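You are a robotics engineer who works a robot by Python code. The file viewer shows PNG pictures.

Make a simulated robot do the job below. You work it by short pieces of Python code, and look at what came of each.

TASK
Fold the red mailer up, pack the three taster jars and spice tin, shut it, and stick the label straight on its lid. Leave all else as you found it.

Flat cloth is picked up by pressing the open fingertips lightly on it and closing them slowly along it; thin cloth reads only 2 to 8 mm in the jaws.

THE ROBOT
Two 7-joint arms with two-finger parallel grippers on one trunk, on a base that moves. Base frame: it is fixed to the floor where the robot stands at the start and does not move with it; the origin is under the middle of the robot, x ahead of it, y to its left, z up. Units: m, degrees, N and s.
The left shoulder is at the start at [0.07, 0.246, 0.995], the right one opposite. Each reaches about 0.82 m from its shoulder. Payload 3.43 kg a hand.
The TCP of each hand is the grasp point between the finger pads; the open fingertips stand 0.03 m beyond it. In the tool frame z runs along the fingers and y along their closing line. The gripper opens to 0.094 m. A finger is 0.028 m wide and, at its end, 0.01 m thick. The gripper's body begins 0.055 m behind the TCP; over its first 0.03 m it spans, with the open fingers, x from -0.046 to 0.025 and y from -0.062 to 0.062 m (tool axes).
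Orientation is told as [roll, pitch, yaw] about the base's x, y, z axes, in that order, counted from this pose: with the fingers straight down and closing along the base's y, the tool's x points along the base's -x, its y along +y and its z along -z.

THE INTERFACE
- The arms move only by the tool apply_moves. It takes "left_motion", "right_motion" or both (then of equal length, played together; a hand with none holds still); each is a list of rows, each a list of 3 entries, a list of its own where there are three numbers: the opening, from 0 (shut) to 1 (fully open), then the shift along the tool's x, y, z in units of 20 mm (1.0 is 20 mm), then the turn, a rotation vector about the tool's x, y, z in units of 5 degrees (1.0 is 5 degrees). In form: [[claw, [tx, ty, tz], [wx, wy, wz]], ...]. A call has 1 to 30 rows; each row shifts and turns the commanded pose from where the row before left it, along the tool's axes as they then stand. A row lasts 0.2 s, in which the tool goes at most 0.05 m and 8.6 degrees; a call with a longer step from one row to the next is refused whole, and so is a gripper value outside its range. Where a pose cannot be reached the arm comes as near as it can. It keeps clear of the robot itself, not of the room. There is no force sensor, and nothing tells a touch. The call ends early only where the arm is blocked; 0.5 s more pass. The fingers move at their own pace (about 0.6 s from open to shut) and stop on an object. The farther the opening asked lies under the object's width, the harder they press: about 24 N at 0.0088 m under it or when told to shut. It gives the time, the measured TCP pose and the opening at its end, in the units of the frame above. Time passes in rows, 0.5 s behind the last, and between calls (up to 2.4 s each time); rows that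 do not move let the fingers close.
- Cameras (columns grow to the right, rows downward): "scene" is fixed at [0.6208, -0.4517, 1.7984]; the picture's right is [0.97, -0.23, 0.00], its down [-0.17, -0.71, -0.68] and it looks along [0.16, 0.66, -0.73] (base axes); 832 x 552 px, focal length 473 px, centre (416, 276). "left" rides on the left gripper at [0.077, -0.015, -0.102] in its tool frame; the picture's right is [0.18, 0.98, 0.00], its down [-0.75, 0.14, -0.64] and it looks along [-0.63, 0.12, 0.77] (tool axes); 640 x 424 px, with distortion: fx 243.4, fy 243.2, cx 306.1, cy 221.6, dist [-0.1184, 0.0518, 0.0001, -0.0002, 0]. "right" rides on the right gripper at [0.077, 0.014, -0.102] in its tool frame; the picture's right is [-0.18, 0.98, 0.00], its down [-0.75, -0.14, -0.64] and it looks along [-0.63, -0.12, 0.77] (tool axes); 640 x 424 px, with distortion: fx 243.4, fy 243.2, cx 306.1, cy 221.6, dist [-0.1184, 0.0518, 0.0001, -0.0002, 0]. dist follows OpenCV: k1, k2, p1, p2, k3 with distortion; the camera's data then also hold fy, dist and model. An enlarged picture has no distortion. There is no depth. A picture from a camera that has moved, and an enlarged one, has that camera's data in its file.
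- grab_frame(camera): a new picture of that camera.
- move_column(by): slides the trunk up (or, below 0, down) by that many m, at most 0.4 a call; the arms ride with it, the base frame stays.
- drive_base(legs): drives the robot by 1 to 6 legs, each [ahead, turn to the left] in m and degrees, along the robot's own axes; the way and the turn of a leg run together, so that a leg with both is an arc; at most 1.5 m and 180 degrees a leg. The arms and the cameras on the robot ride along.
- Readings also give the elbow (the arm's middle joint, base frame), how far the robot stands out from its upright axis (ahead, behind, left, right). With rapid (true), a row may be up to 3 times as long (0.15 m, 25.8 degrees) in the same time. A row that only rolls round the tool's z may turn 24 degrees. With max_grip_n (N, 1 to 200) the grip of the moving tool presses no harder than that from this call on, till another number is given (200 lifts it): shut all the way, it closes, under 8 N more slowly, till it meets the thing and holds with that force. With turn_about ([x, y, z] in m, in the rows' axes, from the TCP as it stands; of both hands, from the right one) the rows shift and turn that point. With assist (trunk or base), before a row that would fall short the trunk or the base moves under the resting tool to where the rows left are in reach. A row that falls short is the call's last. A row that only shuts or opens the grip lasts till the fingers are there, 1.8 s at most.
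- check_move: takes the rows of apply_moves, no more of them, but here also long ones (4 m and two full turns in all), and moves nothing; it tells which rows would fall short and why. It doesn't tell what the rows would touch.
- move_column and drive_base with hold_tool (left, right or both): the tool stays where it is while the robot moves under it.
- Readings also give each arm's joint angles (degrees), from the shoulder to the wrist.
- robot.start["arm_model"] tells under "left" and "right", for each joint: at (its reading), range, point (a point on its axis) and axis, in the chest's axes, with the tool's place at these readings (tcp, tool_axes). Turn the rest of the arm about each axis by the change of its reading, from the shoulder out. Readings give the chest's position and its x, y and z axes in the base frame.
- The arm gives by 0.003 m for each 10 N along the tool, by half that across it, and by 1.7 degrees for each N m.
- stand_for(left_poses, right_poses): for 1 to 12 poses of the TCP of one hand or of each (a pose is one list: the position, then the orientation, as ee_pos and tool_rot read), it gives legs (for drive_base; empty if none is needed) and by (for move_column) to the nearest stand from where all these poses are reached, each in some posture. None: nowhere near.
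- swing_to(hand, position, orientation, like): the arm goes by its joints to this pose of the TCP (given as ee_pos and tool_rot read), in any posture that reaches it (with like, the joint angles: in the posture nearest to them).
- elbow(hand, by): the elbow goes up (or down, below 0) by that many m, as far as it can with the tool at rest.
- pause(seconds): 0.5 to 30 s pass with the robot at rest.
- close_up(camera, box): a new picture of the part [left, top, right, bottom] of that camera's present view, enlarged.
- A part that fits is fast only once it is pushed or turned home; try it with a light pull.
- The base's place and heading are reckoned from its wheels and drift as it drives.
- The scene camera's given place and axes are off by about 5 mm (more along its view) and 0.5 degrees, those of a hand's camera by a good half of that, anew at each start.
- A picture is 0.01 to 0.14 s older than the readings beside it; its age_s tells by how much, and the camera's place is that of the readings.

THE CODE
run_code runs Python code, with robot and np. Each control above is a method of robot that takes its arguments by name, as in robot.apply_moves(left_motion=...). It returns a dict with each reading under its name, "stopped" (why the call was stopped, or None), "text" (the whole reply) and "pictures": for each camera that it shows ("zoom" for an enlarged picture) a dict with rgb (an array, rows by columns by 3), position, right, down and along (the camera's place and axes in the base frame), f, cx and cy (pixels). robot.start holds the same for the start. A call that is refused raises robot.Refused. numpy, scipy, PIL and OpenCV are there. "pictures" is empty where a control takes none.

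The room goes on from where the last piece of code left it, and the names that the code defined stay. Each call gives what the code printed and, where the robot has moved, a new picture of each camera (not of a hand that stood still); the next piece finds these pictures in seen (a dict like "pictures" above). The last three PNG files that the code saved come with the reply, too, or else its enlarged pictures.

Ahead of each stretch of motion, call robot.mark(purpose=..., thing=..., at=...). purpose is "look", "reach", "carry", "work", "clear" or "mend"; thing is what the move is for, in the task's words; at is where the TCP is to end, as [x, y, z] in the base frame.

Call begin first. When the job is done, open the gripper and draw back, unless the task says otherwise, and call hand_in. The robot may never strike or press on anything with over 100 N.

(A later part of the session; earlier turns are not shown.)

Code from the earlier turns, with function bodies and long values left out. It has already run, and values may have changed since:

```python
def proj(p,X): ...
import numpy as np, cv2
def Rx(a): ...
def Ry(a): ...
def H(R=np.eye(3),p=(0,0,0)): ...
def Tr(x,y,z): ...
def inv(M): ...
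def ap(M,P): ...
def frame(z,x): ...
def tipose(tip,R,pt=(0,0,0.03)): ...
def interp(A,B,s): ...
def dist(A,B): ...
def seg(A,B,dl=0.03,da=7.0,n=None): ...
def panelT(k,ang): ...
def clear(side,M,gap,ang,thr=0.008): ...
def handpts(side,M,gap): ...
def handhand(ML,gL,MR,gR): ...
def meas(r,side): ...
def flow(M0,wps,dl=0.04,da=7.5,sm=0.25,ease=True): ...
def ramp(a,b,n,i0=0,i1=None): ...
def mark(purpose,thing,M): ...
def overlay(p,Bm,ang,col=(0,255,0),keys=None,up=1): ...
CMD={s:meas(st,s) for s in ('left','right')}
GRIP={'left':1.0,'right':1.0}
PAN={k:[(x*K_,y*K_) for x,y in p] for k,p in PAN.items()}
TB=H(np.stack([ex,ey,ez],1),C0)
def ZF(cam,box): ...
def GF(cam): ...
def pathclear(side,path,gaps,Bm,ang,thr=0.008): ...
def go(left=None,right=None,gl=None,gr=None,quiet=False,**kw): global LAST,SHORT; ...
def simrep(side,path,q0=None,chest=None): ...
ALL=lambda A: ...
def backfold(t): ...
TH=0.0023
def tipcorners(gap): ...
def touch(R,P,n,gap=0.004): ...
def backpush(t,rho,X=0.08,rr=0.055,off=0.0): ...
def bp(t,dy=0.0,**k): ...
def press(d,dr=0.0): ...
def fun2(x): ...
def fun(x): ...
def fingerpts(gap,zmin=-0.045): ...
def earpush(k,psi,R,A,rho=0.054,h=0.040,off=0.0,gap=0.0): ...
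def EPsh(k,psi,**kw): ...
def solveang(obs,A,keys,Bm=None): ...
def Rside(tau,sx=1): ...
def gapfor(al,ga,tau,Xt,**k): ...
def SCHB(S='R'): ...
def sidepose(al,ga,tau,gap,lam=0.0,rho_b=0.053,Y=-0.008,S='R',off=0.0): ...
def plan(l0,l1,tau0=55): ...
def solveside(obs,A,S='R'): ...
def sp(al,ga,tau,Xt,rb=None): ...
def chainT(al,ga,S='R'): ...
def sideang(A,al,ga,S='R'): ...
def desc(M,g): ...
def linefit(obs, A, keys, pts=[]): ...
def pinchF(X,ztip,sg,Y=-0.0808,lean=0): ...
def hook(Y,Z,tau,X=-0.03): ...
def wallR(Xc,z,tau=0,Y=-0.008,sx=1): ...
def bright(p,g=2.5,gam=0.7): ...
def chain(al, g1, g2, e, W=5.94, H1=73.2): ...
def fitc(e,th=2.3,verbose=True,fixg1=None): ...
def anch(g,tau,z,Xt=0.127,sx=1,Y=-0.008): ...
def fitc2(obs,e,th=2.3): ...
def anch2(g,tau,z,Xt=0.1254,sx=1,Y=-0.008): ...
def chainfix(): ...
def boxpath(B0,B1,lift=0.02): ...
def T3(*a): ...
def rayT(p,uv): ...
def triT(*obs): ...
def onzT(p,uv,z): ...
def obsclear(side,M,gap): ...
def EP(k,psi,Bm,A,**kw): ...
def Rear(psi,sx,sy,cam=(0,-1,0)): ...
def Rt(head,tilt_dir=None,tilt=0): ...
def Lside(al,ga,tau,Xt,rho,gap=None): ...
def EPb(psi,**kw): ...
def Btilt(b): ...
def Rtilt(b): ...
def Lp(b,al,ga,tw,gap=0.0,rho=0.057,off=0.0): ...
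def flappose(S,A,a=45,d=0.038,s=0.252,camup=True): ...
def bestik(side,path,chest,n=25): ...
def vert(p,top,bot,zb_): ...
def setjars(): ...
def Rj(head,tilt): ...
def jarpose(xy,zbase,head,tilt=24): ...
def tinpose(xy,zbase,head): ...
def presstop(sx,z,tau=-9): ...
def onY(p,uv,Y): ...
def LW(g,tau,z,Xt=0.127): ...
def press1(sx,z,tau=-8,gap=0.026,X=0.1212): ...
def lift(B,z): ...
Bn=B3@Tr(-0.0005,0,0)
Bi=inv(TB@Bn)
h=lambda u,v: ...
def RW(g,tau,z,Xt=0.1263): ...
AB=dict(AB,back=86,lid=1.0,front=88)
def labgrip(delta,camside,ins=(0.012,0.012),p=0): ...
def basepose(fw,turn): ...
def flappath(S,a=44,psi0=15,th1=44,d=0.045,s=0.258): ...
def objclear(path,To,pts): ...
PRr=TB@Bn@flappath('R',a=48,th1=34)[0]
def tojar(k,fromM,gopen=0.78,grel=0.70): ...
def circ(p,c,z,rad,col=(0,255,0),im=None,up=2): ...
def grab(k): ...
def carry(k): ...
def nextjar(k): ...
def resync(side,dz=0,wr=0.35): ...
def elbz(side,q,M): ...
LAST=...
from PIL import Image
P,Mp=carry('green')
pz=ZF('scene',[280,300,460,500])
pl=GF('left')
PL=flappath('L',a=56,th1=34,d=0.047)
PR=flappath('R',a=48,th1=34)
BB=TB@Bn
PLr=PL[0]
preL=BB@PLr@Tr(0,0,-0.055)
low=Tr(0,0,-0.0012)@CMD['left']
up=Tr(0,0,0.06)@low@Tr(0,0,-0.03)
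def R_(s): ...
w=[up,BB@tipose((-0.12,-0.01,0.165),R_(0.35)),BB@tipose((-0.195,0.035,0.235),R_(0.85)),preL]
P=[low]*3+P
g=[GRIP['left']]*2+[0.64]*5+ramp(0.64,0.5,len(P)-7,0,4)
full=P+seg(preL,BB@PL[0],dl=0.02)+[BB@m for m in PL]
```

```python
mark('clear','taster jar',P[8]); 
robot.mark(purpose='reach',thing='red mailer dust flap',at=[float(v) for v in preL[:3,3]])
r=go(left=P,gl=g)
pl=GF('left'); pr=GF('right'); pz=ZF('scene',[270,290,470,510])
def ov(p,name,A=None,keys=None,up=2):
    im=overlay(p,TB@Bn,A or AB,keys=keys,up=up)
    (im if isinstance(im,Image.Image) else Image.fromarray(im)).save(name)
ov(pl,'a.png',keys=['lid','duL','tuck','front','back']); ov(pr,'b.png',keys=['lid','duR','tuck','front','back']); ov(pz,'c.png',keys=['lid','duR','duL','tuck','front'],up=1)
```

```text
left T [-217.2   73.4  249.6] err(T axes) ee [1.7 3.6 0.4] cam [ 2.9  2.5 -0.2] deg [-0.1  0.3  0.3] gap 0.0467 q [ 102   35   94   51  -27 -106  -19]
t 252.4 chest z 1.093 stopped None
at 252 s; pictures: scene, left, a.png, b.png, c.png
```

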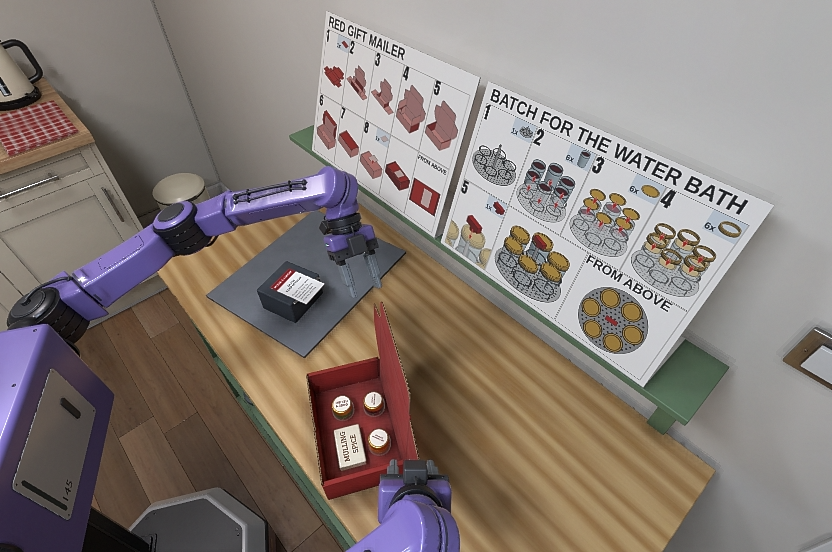

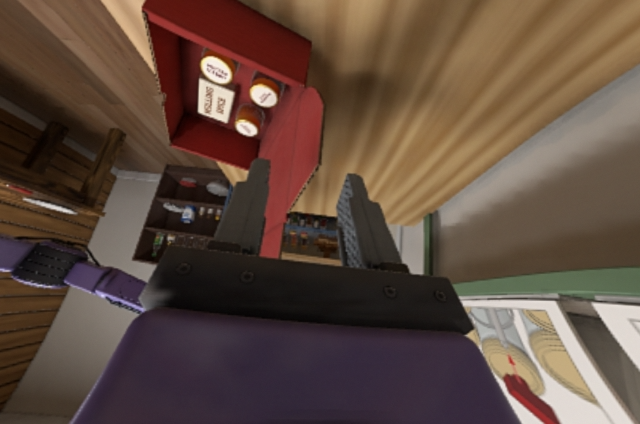

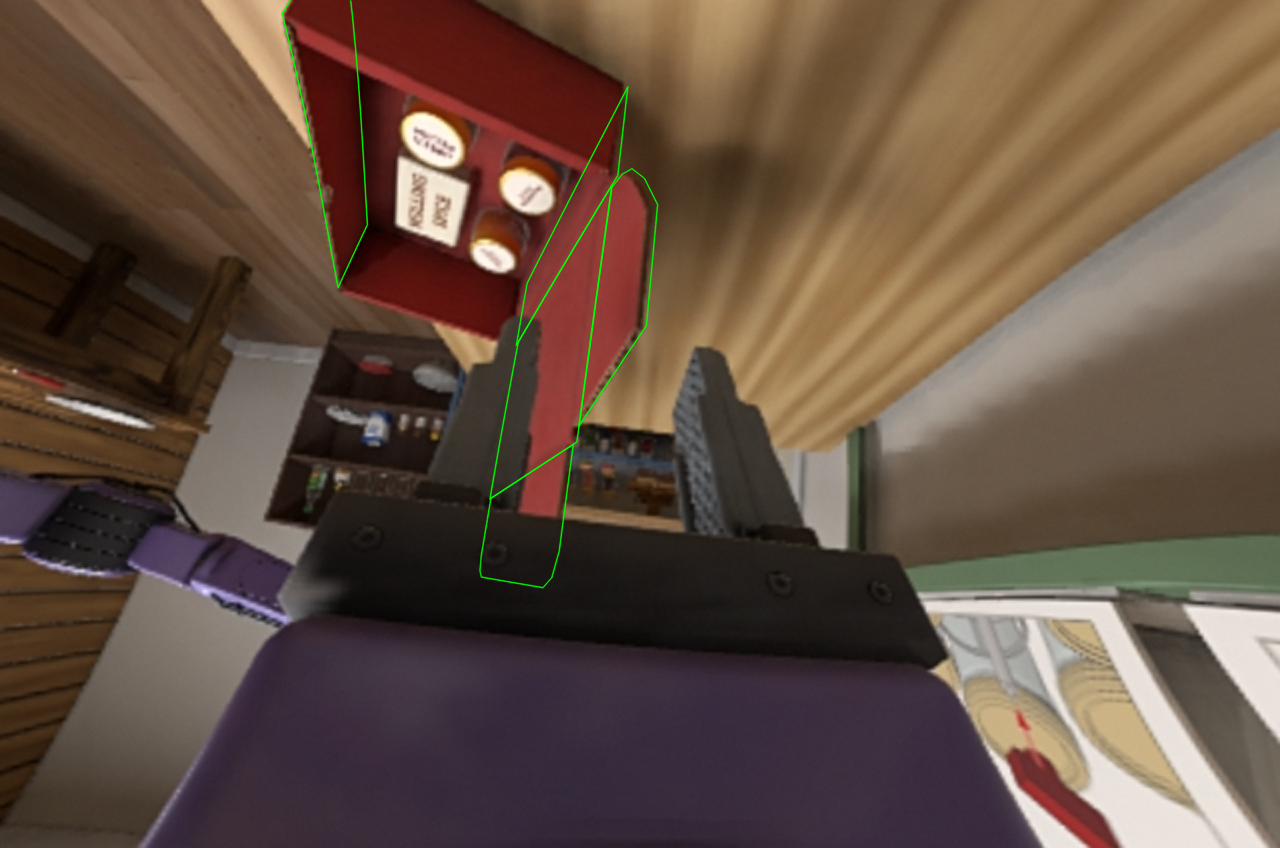

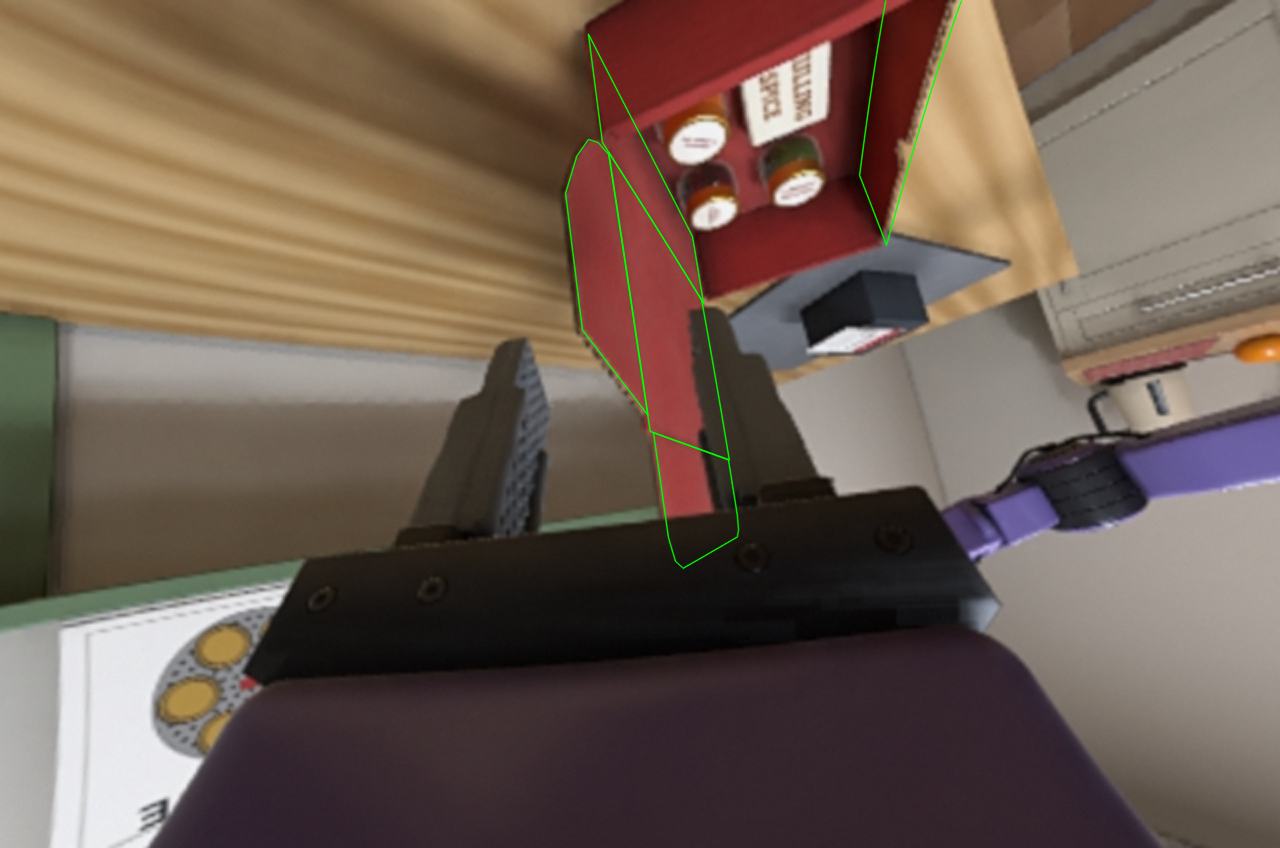

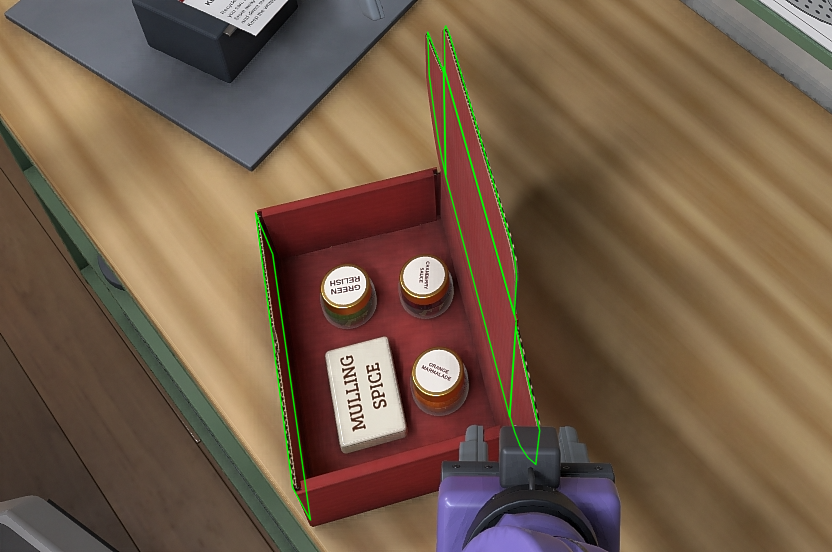

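```python
def lidT(th,back): 
    "lid frame (X, along lid, inner normal), th from upright"
    return Tr(0,0.07964,-0.00115)@H(Rx(back))@Tr(0,0.07222,0)@H(Rx(90+th-back))
def fpose(S,th,ps,back,a,d,s=0.106):
    sx=1 if S=='R' else -1; ar=np.radians(a)
    dh=np.array([sx,0,0.]); sh=np.array([0,1.,0])
    R=frame(-np.cos(ar)*dh-np.sin(ar)*sh,-(-np.sin(ar)*dh+np.cos(ar)*sh))
    return lidT(th,back)@Tr(sx*0.1118,0,0)@H(Ry(-sx*ps))@tipose((sx*d,s,0),R)
fL=lambda th,ps,back: BB@fpose('L',th,ps,back,56,0.047)
fR=lambda th,ps,back: BB@fpose('R',th,ps,back,48,0.045)
print(dist(fL(-3,15,85.5),BB@PL[0]),dist(fR(-3,15,85.5),BB@PR[0]),dist(fL(-3,94,85.5),BB@PL[11]),dist(fR(34,94,88),BB@PR[-1]))
resync('left'); resync('right')
st=[(-3,p,85.5) for p in (15,18,23,30,37,44,51,58,65,72)]+[(-2.5,79,85.7),(-1,85,86),(2,90,86.3),(5,93,86.6),(7,94,87)]
st2=[(10,94,87.2),(15,94,87.5),(20,94,87.8),(25,94,88),(30,94,88),(33,94,88),(35,93.5,88)]
AL=flow(CMD['left'],[fL(*st[0])],dl=0.018); AR=flow(CMD['right'],[fR(*st[0])],dl=0.018); print(len(AL),len(AR))
simrep('left',AL+[fL(*s) for s in st+st2]); simrep('right',AR+[fR(*s) for s in st+st2])
pathclear('left',AL,0.5,Bn,AB,0.008); pathclear('right',AR,0.5,Bn,AB,0.008)
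for s in (st+st2)[::3]+[st2[-1]]:
    A=dict(AB,back=s[2],lid=90+s[0]-s[2],duL=s[1],duR=s[1])
    print(s,[c for c in clear('left',Bi@fL(*s),0.003,A,0.012) if c[1]!='duL'],[c for c in clear('right',Bi@fR(*s),0.003,A,0.012) if c[1]!='duR'])
print(GRIP)
```

```text
(np.float64(0.0014004041292767378), np.float64(8.240544493798871e-15)) (np.float64(0.0014004041292767376), np.float64(9.70484367186421e-15)) (np.float64(0.0018980714427510926), np.float64(1.3468083431553593e-14)) (np.float64(0.003168955576229545), np.float64(2.4848083448933744e-16))
5 5
left sim err 0.0002 margin [49 58 53 16 33 59 29] end [ 115   39   55  128 -131  -92  143] max step 11.0
right sim err 0.0002 margin [45 50 52 20 28 66 17] end [ 116   27   49  124 -136  -96  155] max step 13.0
  row 4 [('tip+', 'duL', 7.8)] table 0.1697 tip+
  row 4 [('tip-', 'duR', 7.8)] table 0.1681 tip-
(-3, 15, 85.5) [] []
(-3, 30, 85.5) [] []
(-3, 51, 85.5) [] []
(-3, 72, 85.5) [] []
(2, 90, 86.3) [] []
(10, 94, 87.2) [] []
(25, 94, 88) [] []
(35, 93.5, 88) [] []
(35, 93.5, 88) [] []
{'left': np.float64(0.5), 'right': np.float64(0.5)}
at 252 s; pictures: none, as the robot has not moved
```

```python
mark('reach','red mailer dust flaps',AL[-1])
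g=[0.5]*5+[0.42,0.2,0.0,0.0]
r=go(left=AL+[AL[-1]]*4,right=AR+[AR[-1]]*4,gl=g,gr=g)
if 0.0003<r['left_finger_gap']<0.005 and 0.0003<r['right_finger_gap']<0.005 and not r['stopped']:
    mark('work','red mailer dust flaps',fL(*st[-1]))
    r=go(left=[fL(*s) for s in st[1:]],right=[fR(*s) for s in st[1:]],gl=0.0,gr=0.0)
    s=st[-1]; A=dict(AB,back=s[2],lid=90+s[0]-s[2],duL=s[1],duR=s[1])
else: A=AB
pl=GF('left'); pr=GF('right'); pz=ZF('scene',[270,290,470,510])
ov(pl,'a.png',A,keys=['lid','duL','strL','front']); ov(pr,'b.png',A,keys=['lid','duR','strR','front']); ov(pz,'c.png',A,keys=['lid','duR','duL','tuck','front'],up=1)
```

```text
left T [-189.3   60.5  202.4] err(T axes) ee [ 0.7 -1.6  0.7] cam [ 1.7 -0.4 -0.4] deg [-0.1 -0.2 -0.2] gap 0.0022 q [ 96  35  95  56 -33 -98 -21]
right T [118.9 -96.9 200.5] err(T axes) ee [ 1.  -0.5  0.7] cam [-1.3  0.6  0.6] deg [-0.   0.2  0.5] gap 0.0023 q [ 96  31  93  52 -27 -91 -30]
t 255.4 chest z 1.0927 stopped None
left T [-164.4  -32.9  192.8] err(T axes) ee [-0.4 -1.3  0.3] cam [-0.1 -0.3 -0.6] deg [-0.  -0.2  0.2] gap 0.0022 q [119  37  68 106 -87 -81 104]
right T [  27.5 -129.8  190.7] err(T axes) ee [ 1.2 -0.7  0.1] cam [0.6 1.5 0.5] deg [ 0.4 -0.2  0.1] gap 0.0023 q [123  30  61 107 -98 -73 111]
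t 258.8 chest z 1.0947 stopped None
at 259 s; pictures: scene, right, left, a.png, b.png, c.png
```

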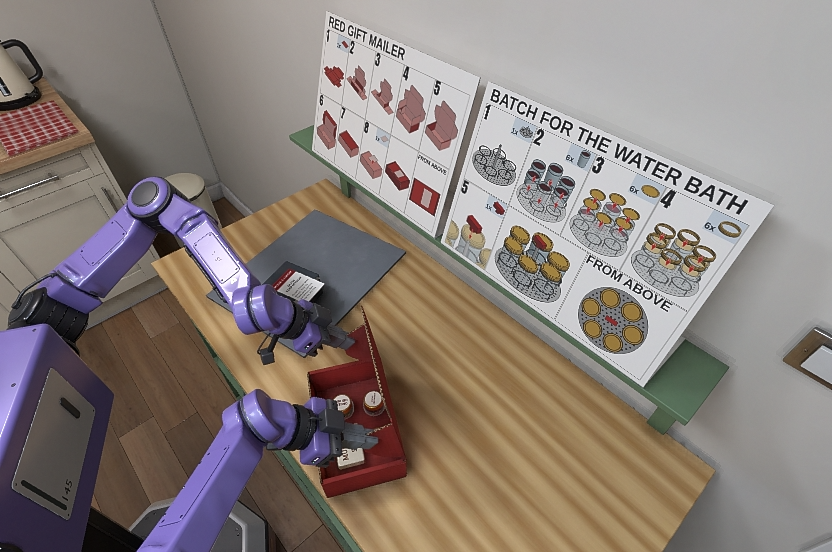

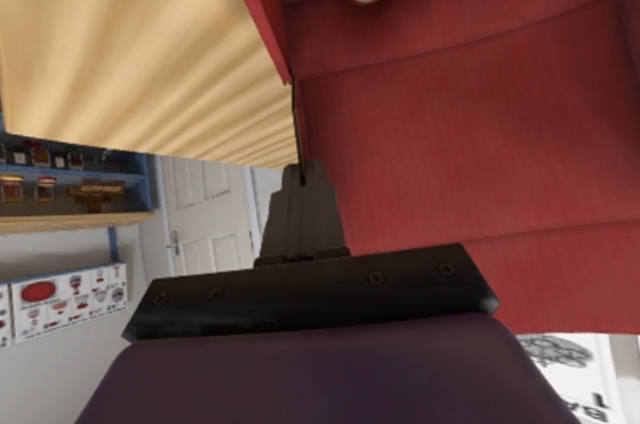

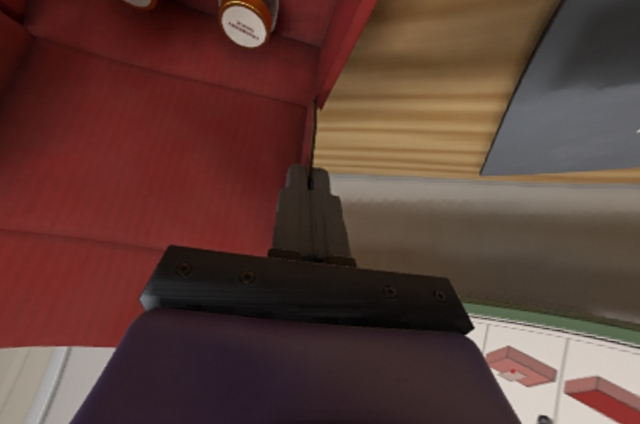

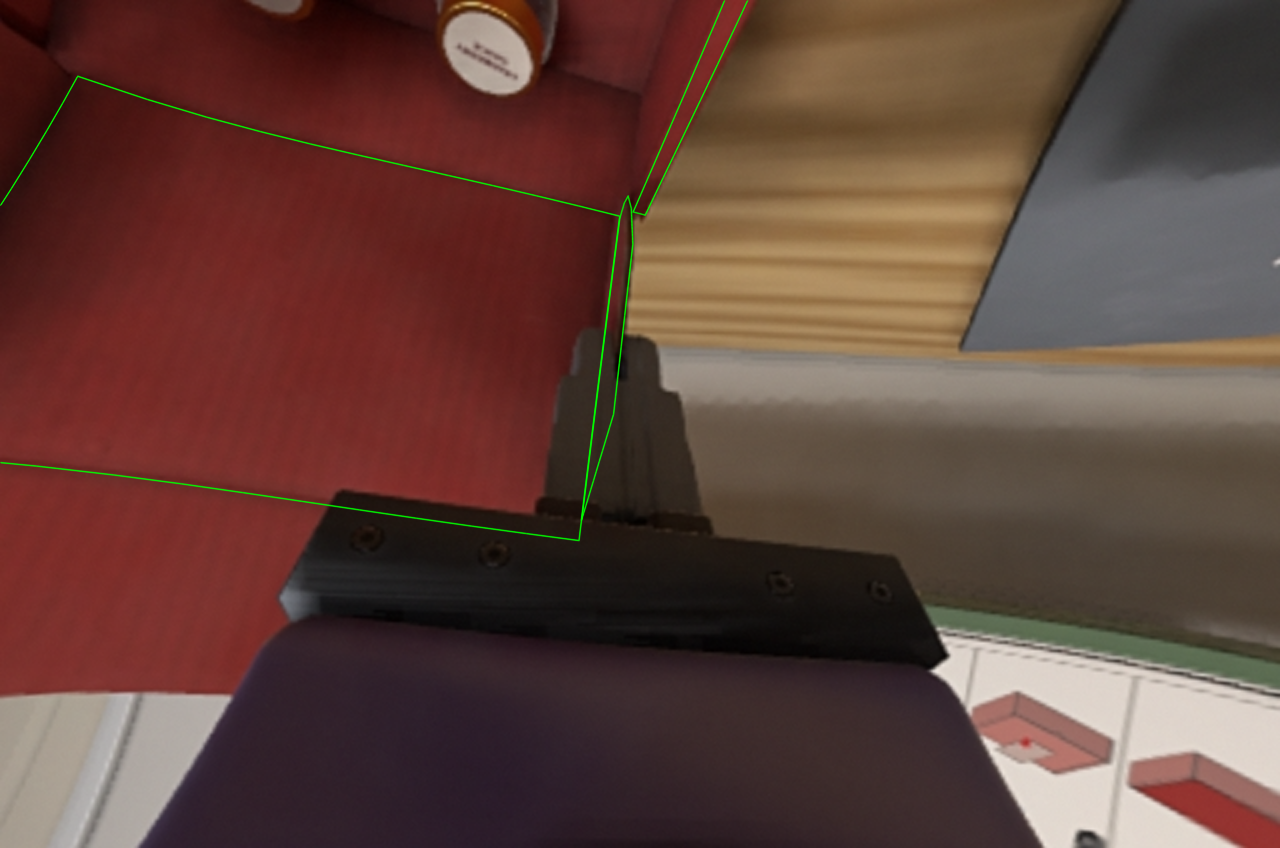

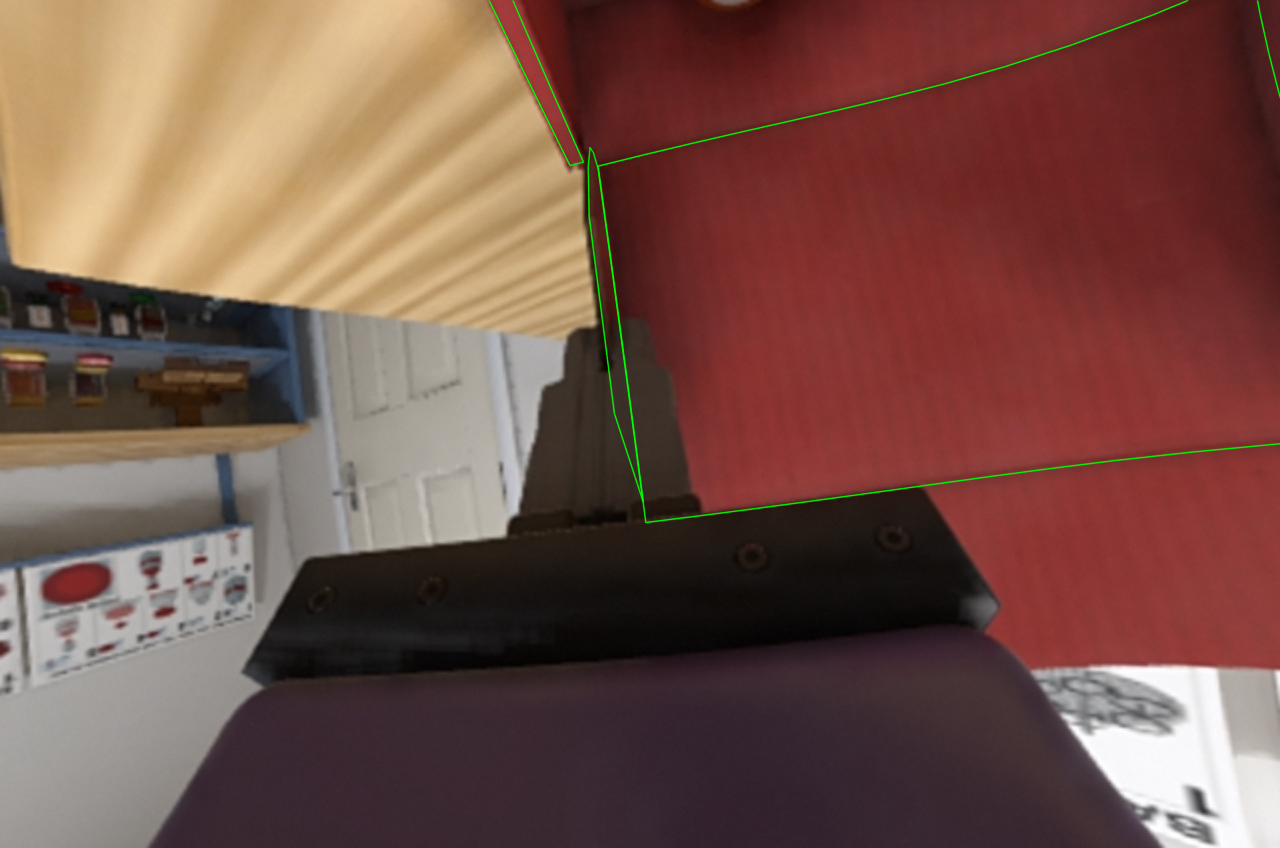

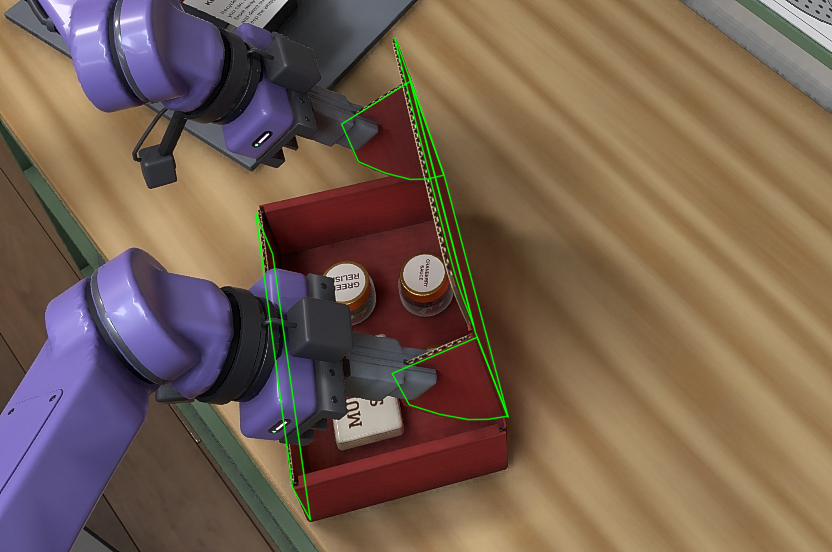

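```python
zl=ZF('left',[250,0,430,120]); zr=ZF('right',[200,0,380,120]); pz=ZF('scene',[290,340,430,510])
Image.fromarray(zl['rgb']).save('a.png'); Image.fromarray(zr['rgb']).save('b.png'); ov(pz,'c.png',A,keys=['front','outR','strR','strL'],up=2)
```

```text
at 259 s; pictures: a.png, b.png, c.png
```

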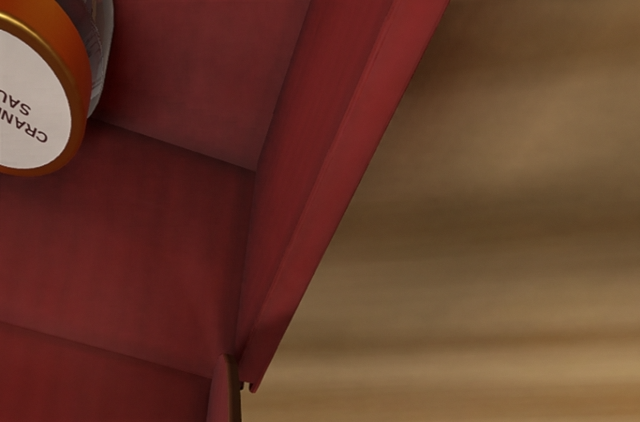

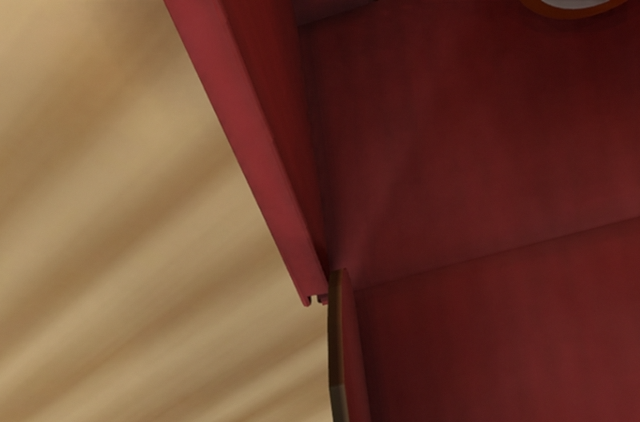

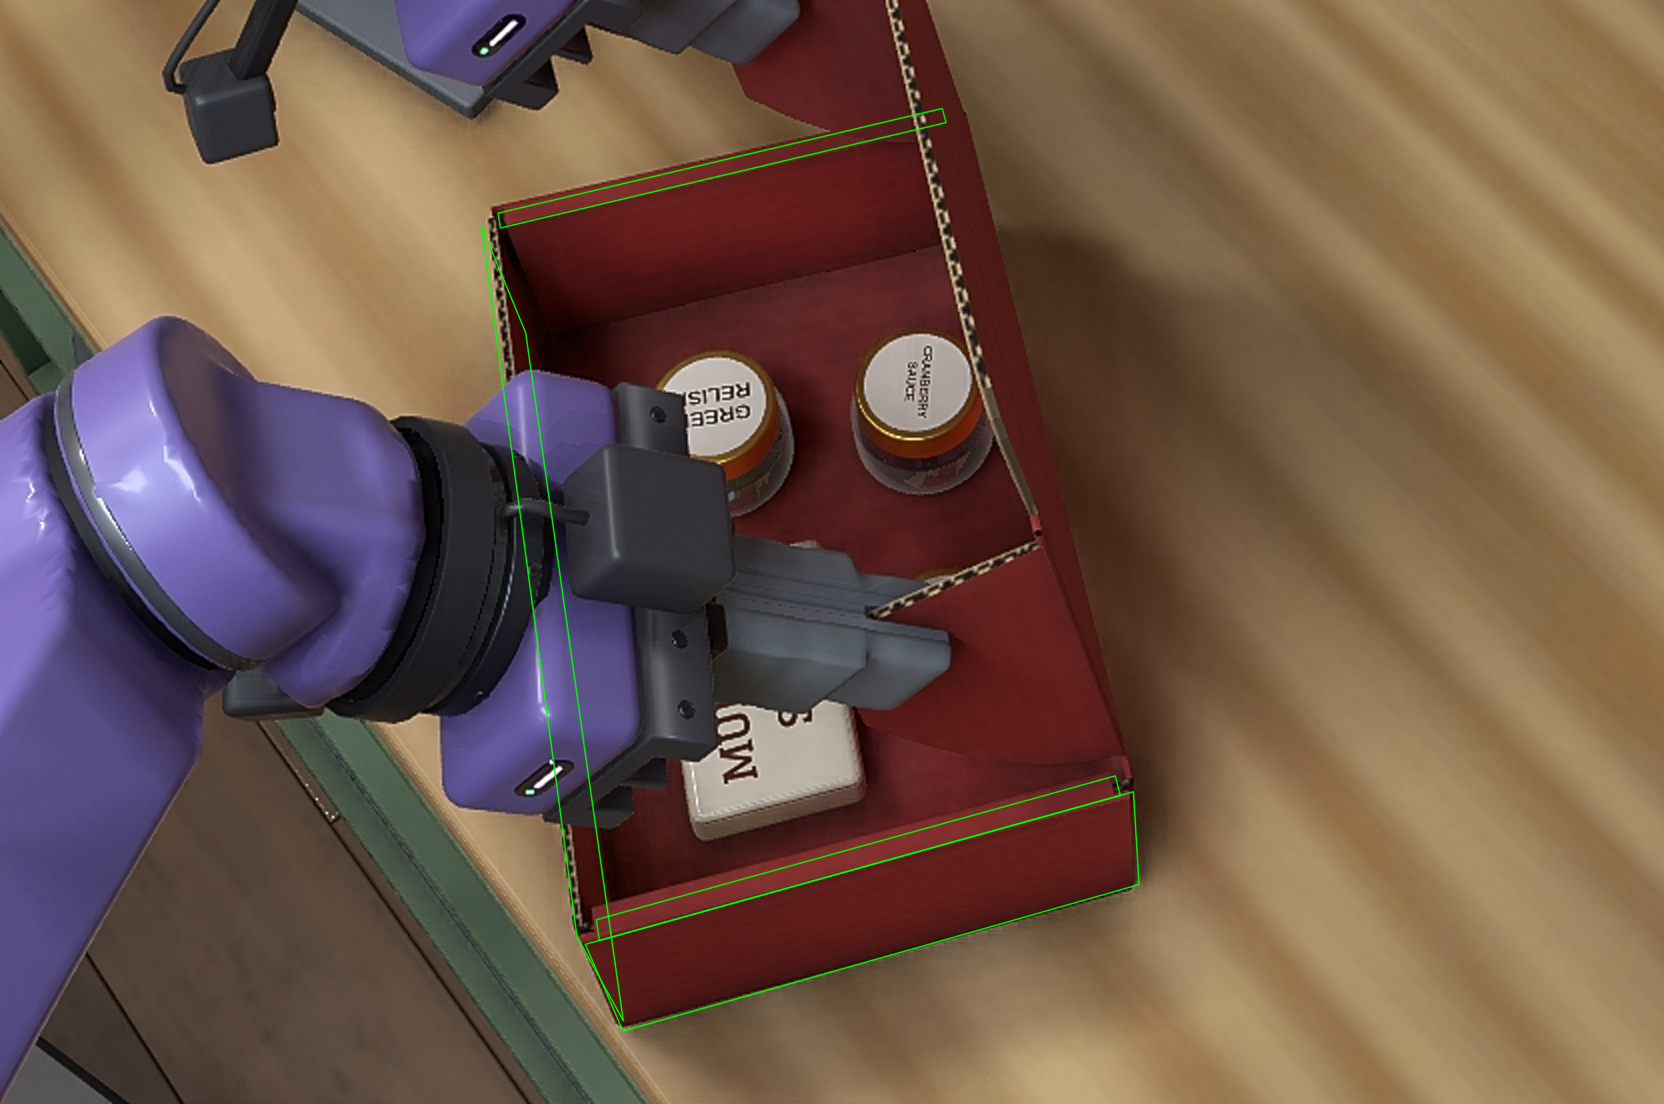

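```python
mark('work','red mailer lid',fL(*st2[-1]))
r=go(left=[fL(*s) for s in st2],right=[fR(*s) for s in st2],gl=0.0,gr=0.0)
s=st2[-1]; A=dict(AB,back=s[2],lid=90+s[0]-s[2],duL=s[1],duR=s[1])
pl=GF('left'); pr=GF('right'); pz=ZF('scene',[280,340,430,510])
ov(pl,'a.png',A,keys=['lid','duL','strL','front']); ov(pr,'b.png',A,keys=['lid','duR','strR','front']); ov(pz,'c.png',A,keys=['lid','duR','tuck','outR'],up=2)
```

```text
left T [-187.4  -76.9  142.4] err(T axes) ee [-0.9 -0.8  0.5] cam [-0.  -1.   0.8] deg [ 0.2 -0.6  0.3] gap 0.0022 q [ 112   40   57  128 -132  -94  143]
right T [   5.3 -173.   140.9] err(T axes) ee [0.  0.  3.2] cam [-0.1  0.9  1.3] deg [ 0.8 -0.3  0.3] gap 0.0023 q [ 114   29   51  124 -138  -97  154]
t 260.8 chest z 1.0952 stopped None
at 261 s; pictures: scene, right, left, a.png, b.png, c.png
```

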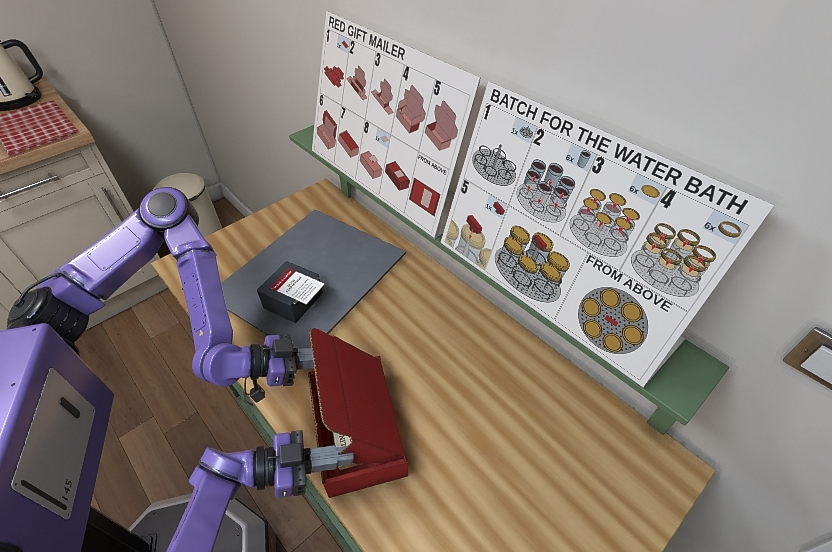

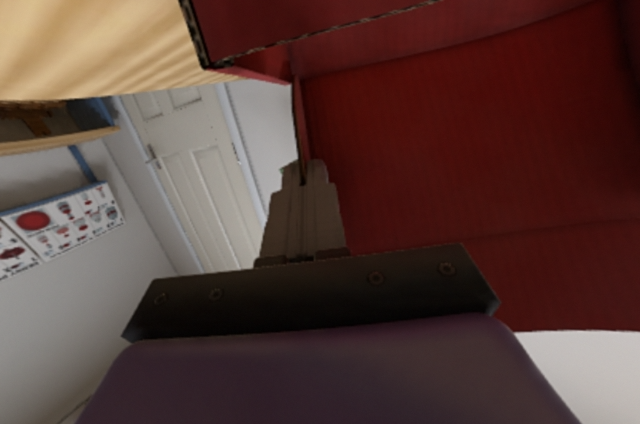

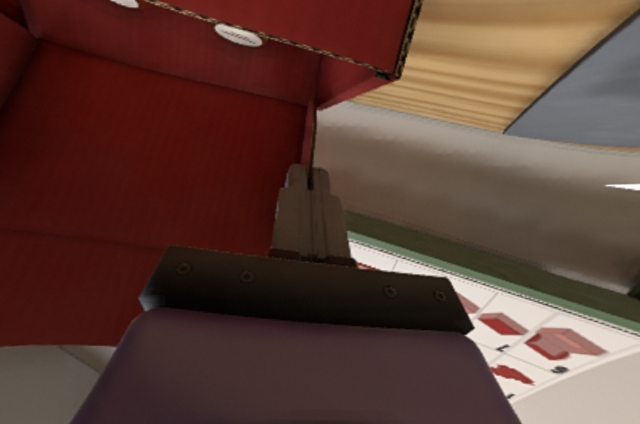

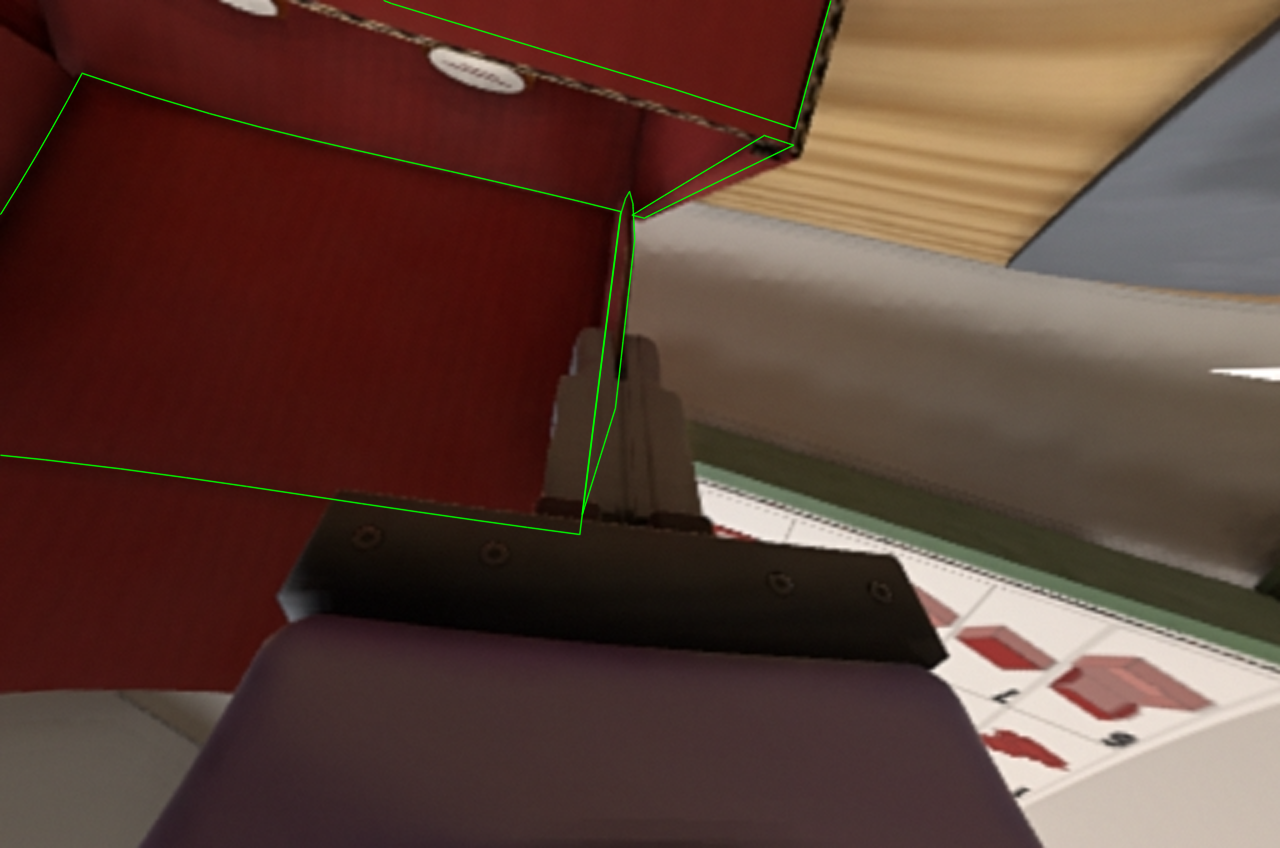

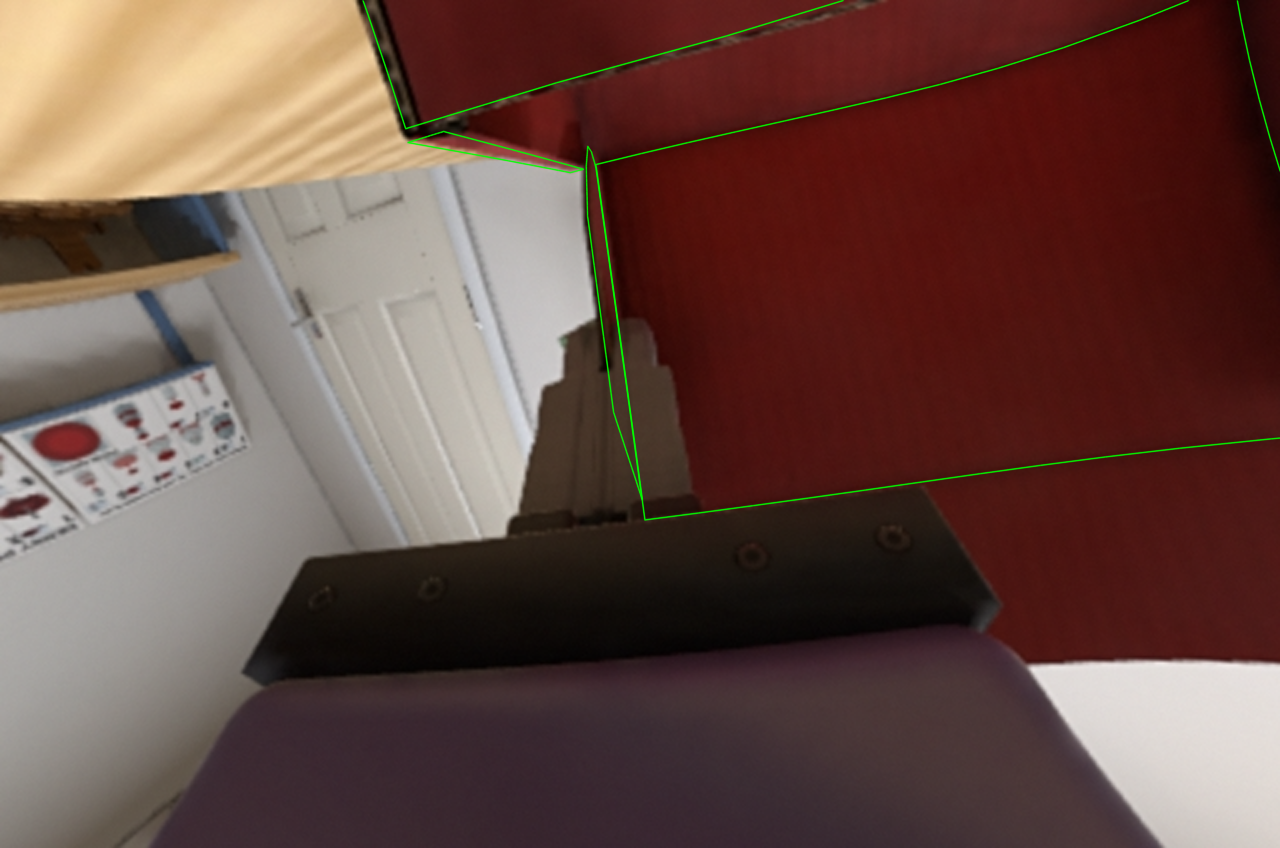

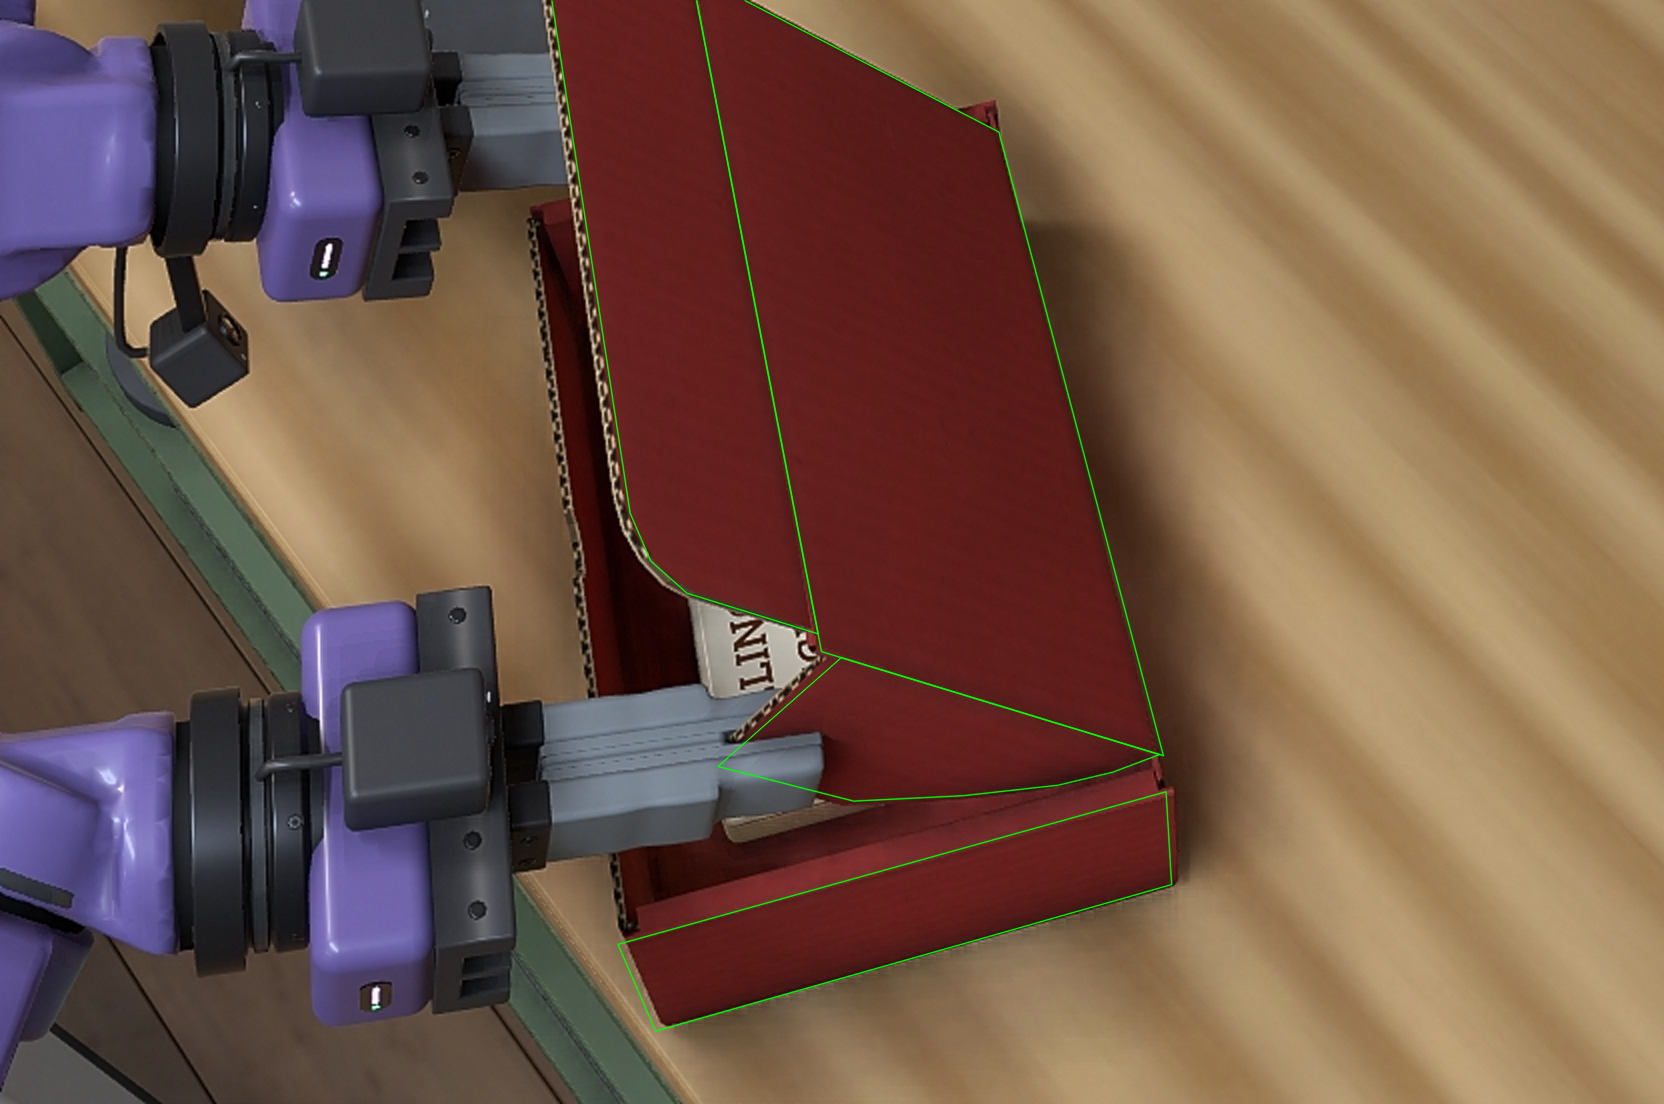

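```python
zl=ZF('left',[260,40,420,146]); zr=ZF('right',[190,20,350,126]); 
im=np.hstack([zl['rgb'],zr['rgb']]).astype(float); Image.fromarray((255*(im/255)**0.7).astype(np.uint8)).save('a.png')
toB=lambda p: ap(inv(Bn),p)*1000
for nm,uv,z in [('FR bottom',(665,1028),-0.0023),('BR bottom',(1178,882),-0.0023),('FR top outer',(624,940),0.072),('BR top outer',(1172,788),0.072),('FL top',(531,208),0.072),('BL top',(996,101),0.072),('front wall top L',(533,222),0.0715),('front wall top R',(624,930),0.0715)]:
    print(nm,toB(onzT(pz,h(*uv),z)).round(1))
for k in ('outR','strR','inR','back'): print(k,(ap(panelT(k,AB),np.array([(x/1000,y/1000,0) for x,y in PAN[k]]))*1000).round(1).tolist())
# finger tip outline on the close-up
from PIL import ImageDraw
im=Image.fromarray(pz['rgb']).resize((pz['rgb'].shape[1]*4,pz['rgb'].shape[0]*4),Image.LANCZOS); d=ImageDraw.Draw(im)
Mr=meas(LAST,'right')
for sg in (1,-1):
  for z in (0.03,0.0):
    q=[proj(pz,ap(Mr,(x,sg*y,z))) for x,y in ((-.014,.001),(.014,.001),(.014,.011),(-.014,.011),(-.014,.001))]
    q=[tuple(np.ravel(v)[:2]*4+1.5) for v in q]; d.line(q,fill=(0,255,0) if sg>0 else (255,255,0))
im.crop((1000,1250,1900,1800)).save('b.png')
```

```text
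FR bottom [121.9 -77.4  -2.3]
BR bottom [121.8  82.5  -2.3]
FR top outer [121.6 -78.3  72. ]
BR top outer [121.8  82.3  72. ]
FL top [-125.2  -75.9   72. ]
BL top [-124.2   84.    72. ]
front wall top L [-119.9  -75.9   71.5]
front wall top R [118.7 -78.   71.5]
outR [[122.7, -80.1, 0.0], [122.7, -80.1, 73.2], [122.7, 80.1, 73.2], [122.7, 80.1, 0.0]]
strR [[122.7, -76.2, 73.2], [116.7, -76.2, 73.2], [116.7, 76.2, 73.2], [122.7, 76.2, 73.2]]
inR [[116.7, -76.2, 73.2], [116.7, -73.2, 2.0], [116.7, -56.4, 2.0], [116.7, -54.4, -1.0], [116.7, -29.7, -1.0], [116.7, -27.7, 2.0], [116.7, 27.7, 2.0], [116.7, 29.7, -1.0], [116.7, 54.4, -1.0], [116.7, 56.4, 2.0], [116.7, 73.2, 2.0], [116.7, 76.2, 73.2]]
back [[-119.7, 79.6, 0.0], [119.7, 79.6, 0.0], [119.7, 84.7, 72.0], [-119.7, 84.7, 72.0]]
at 261 s; pictures: a.png, b.png
```

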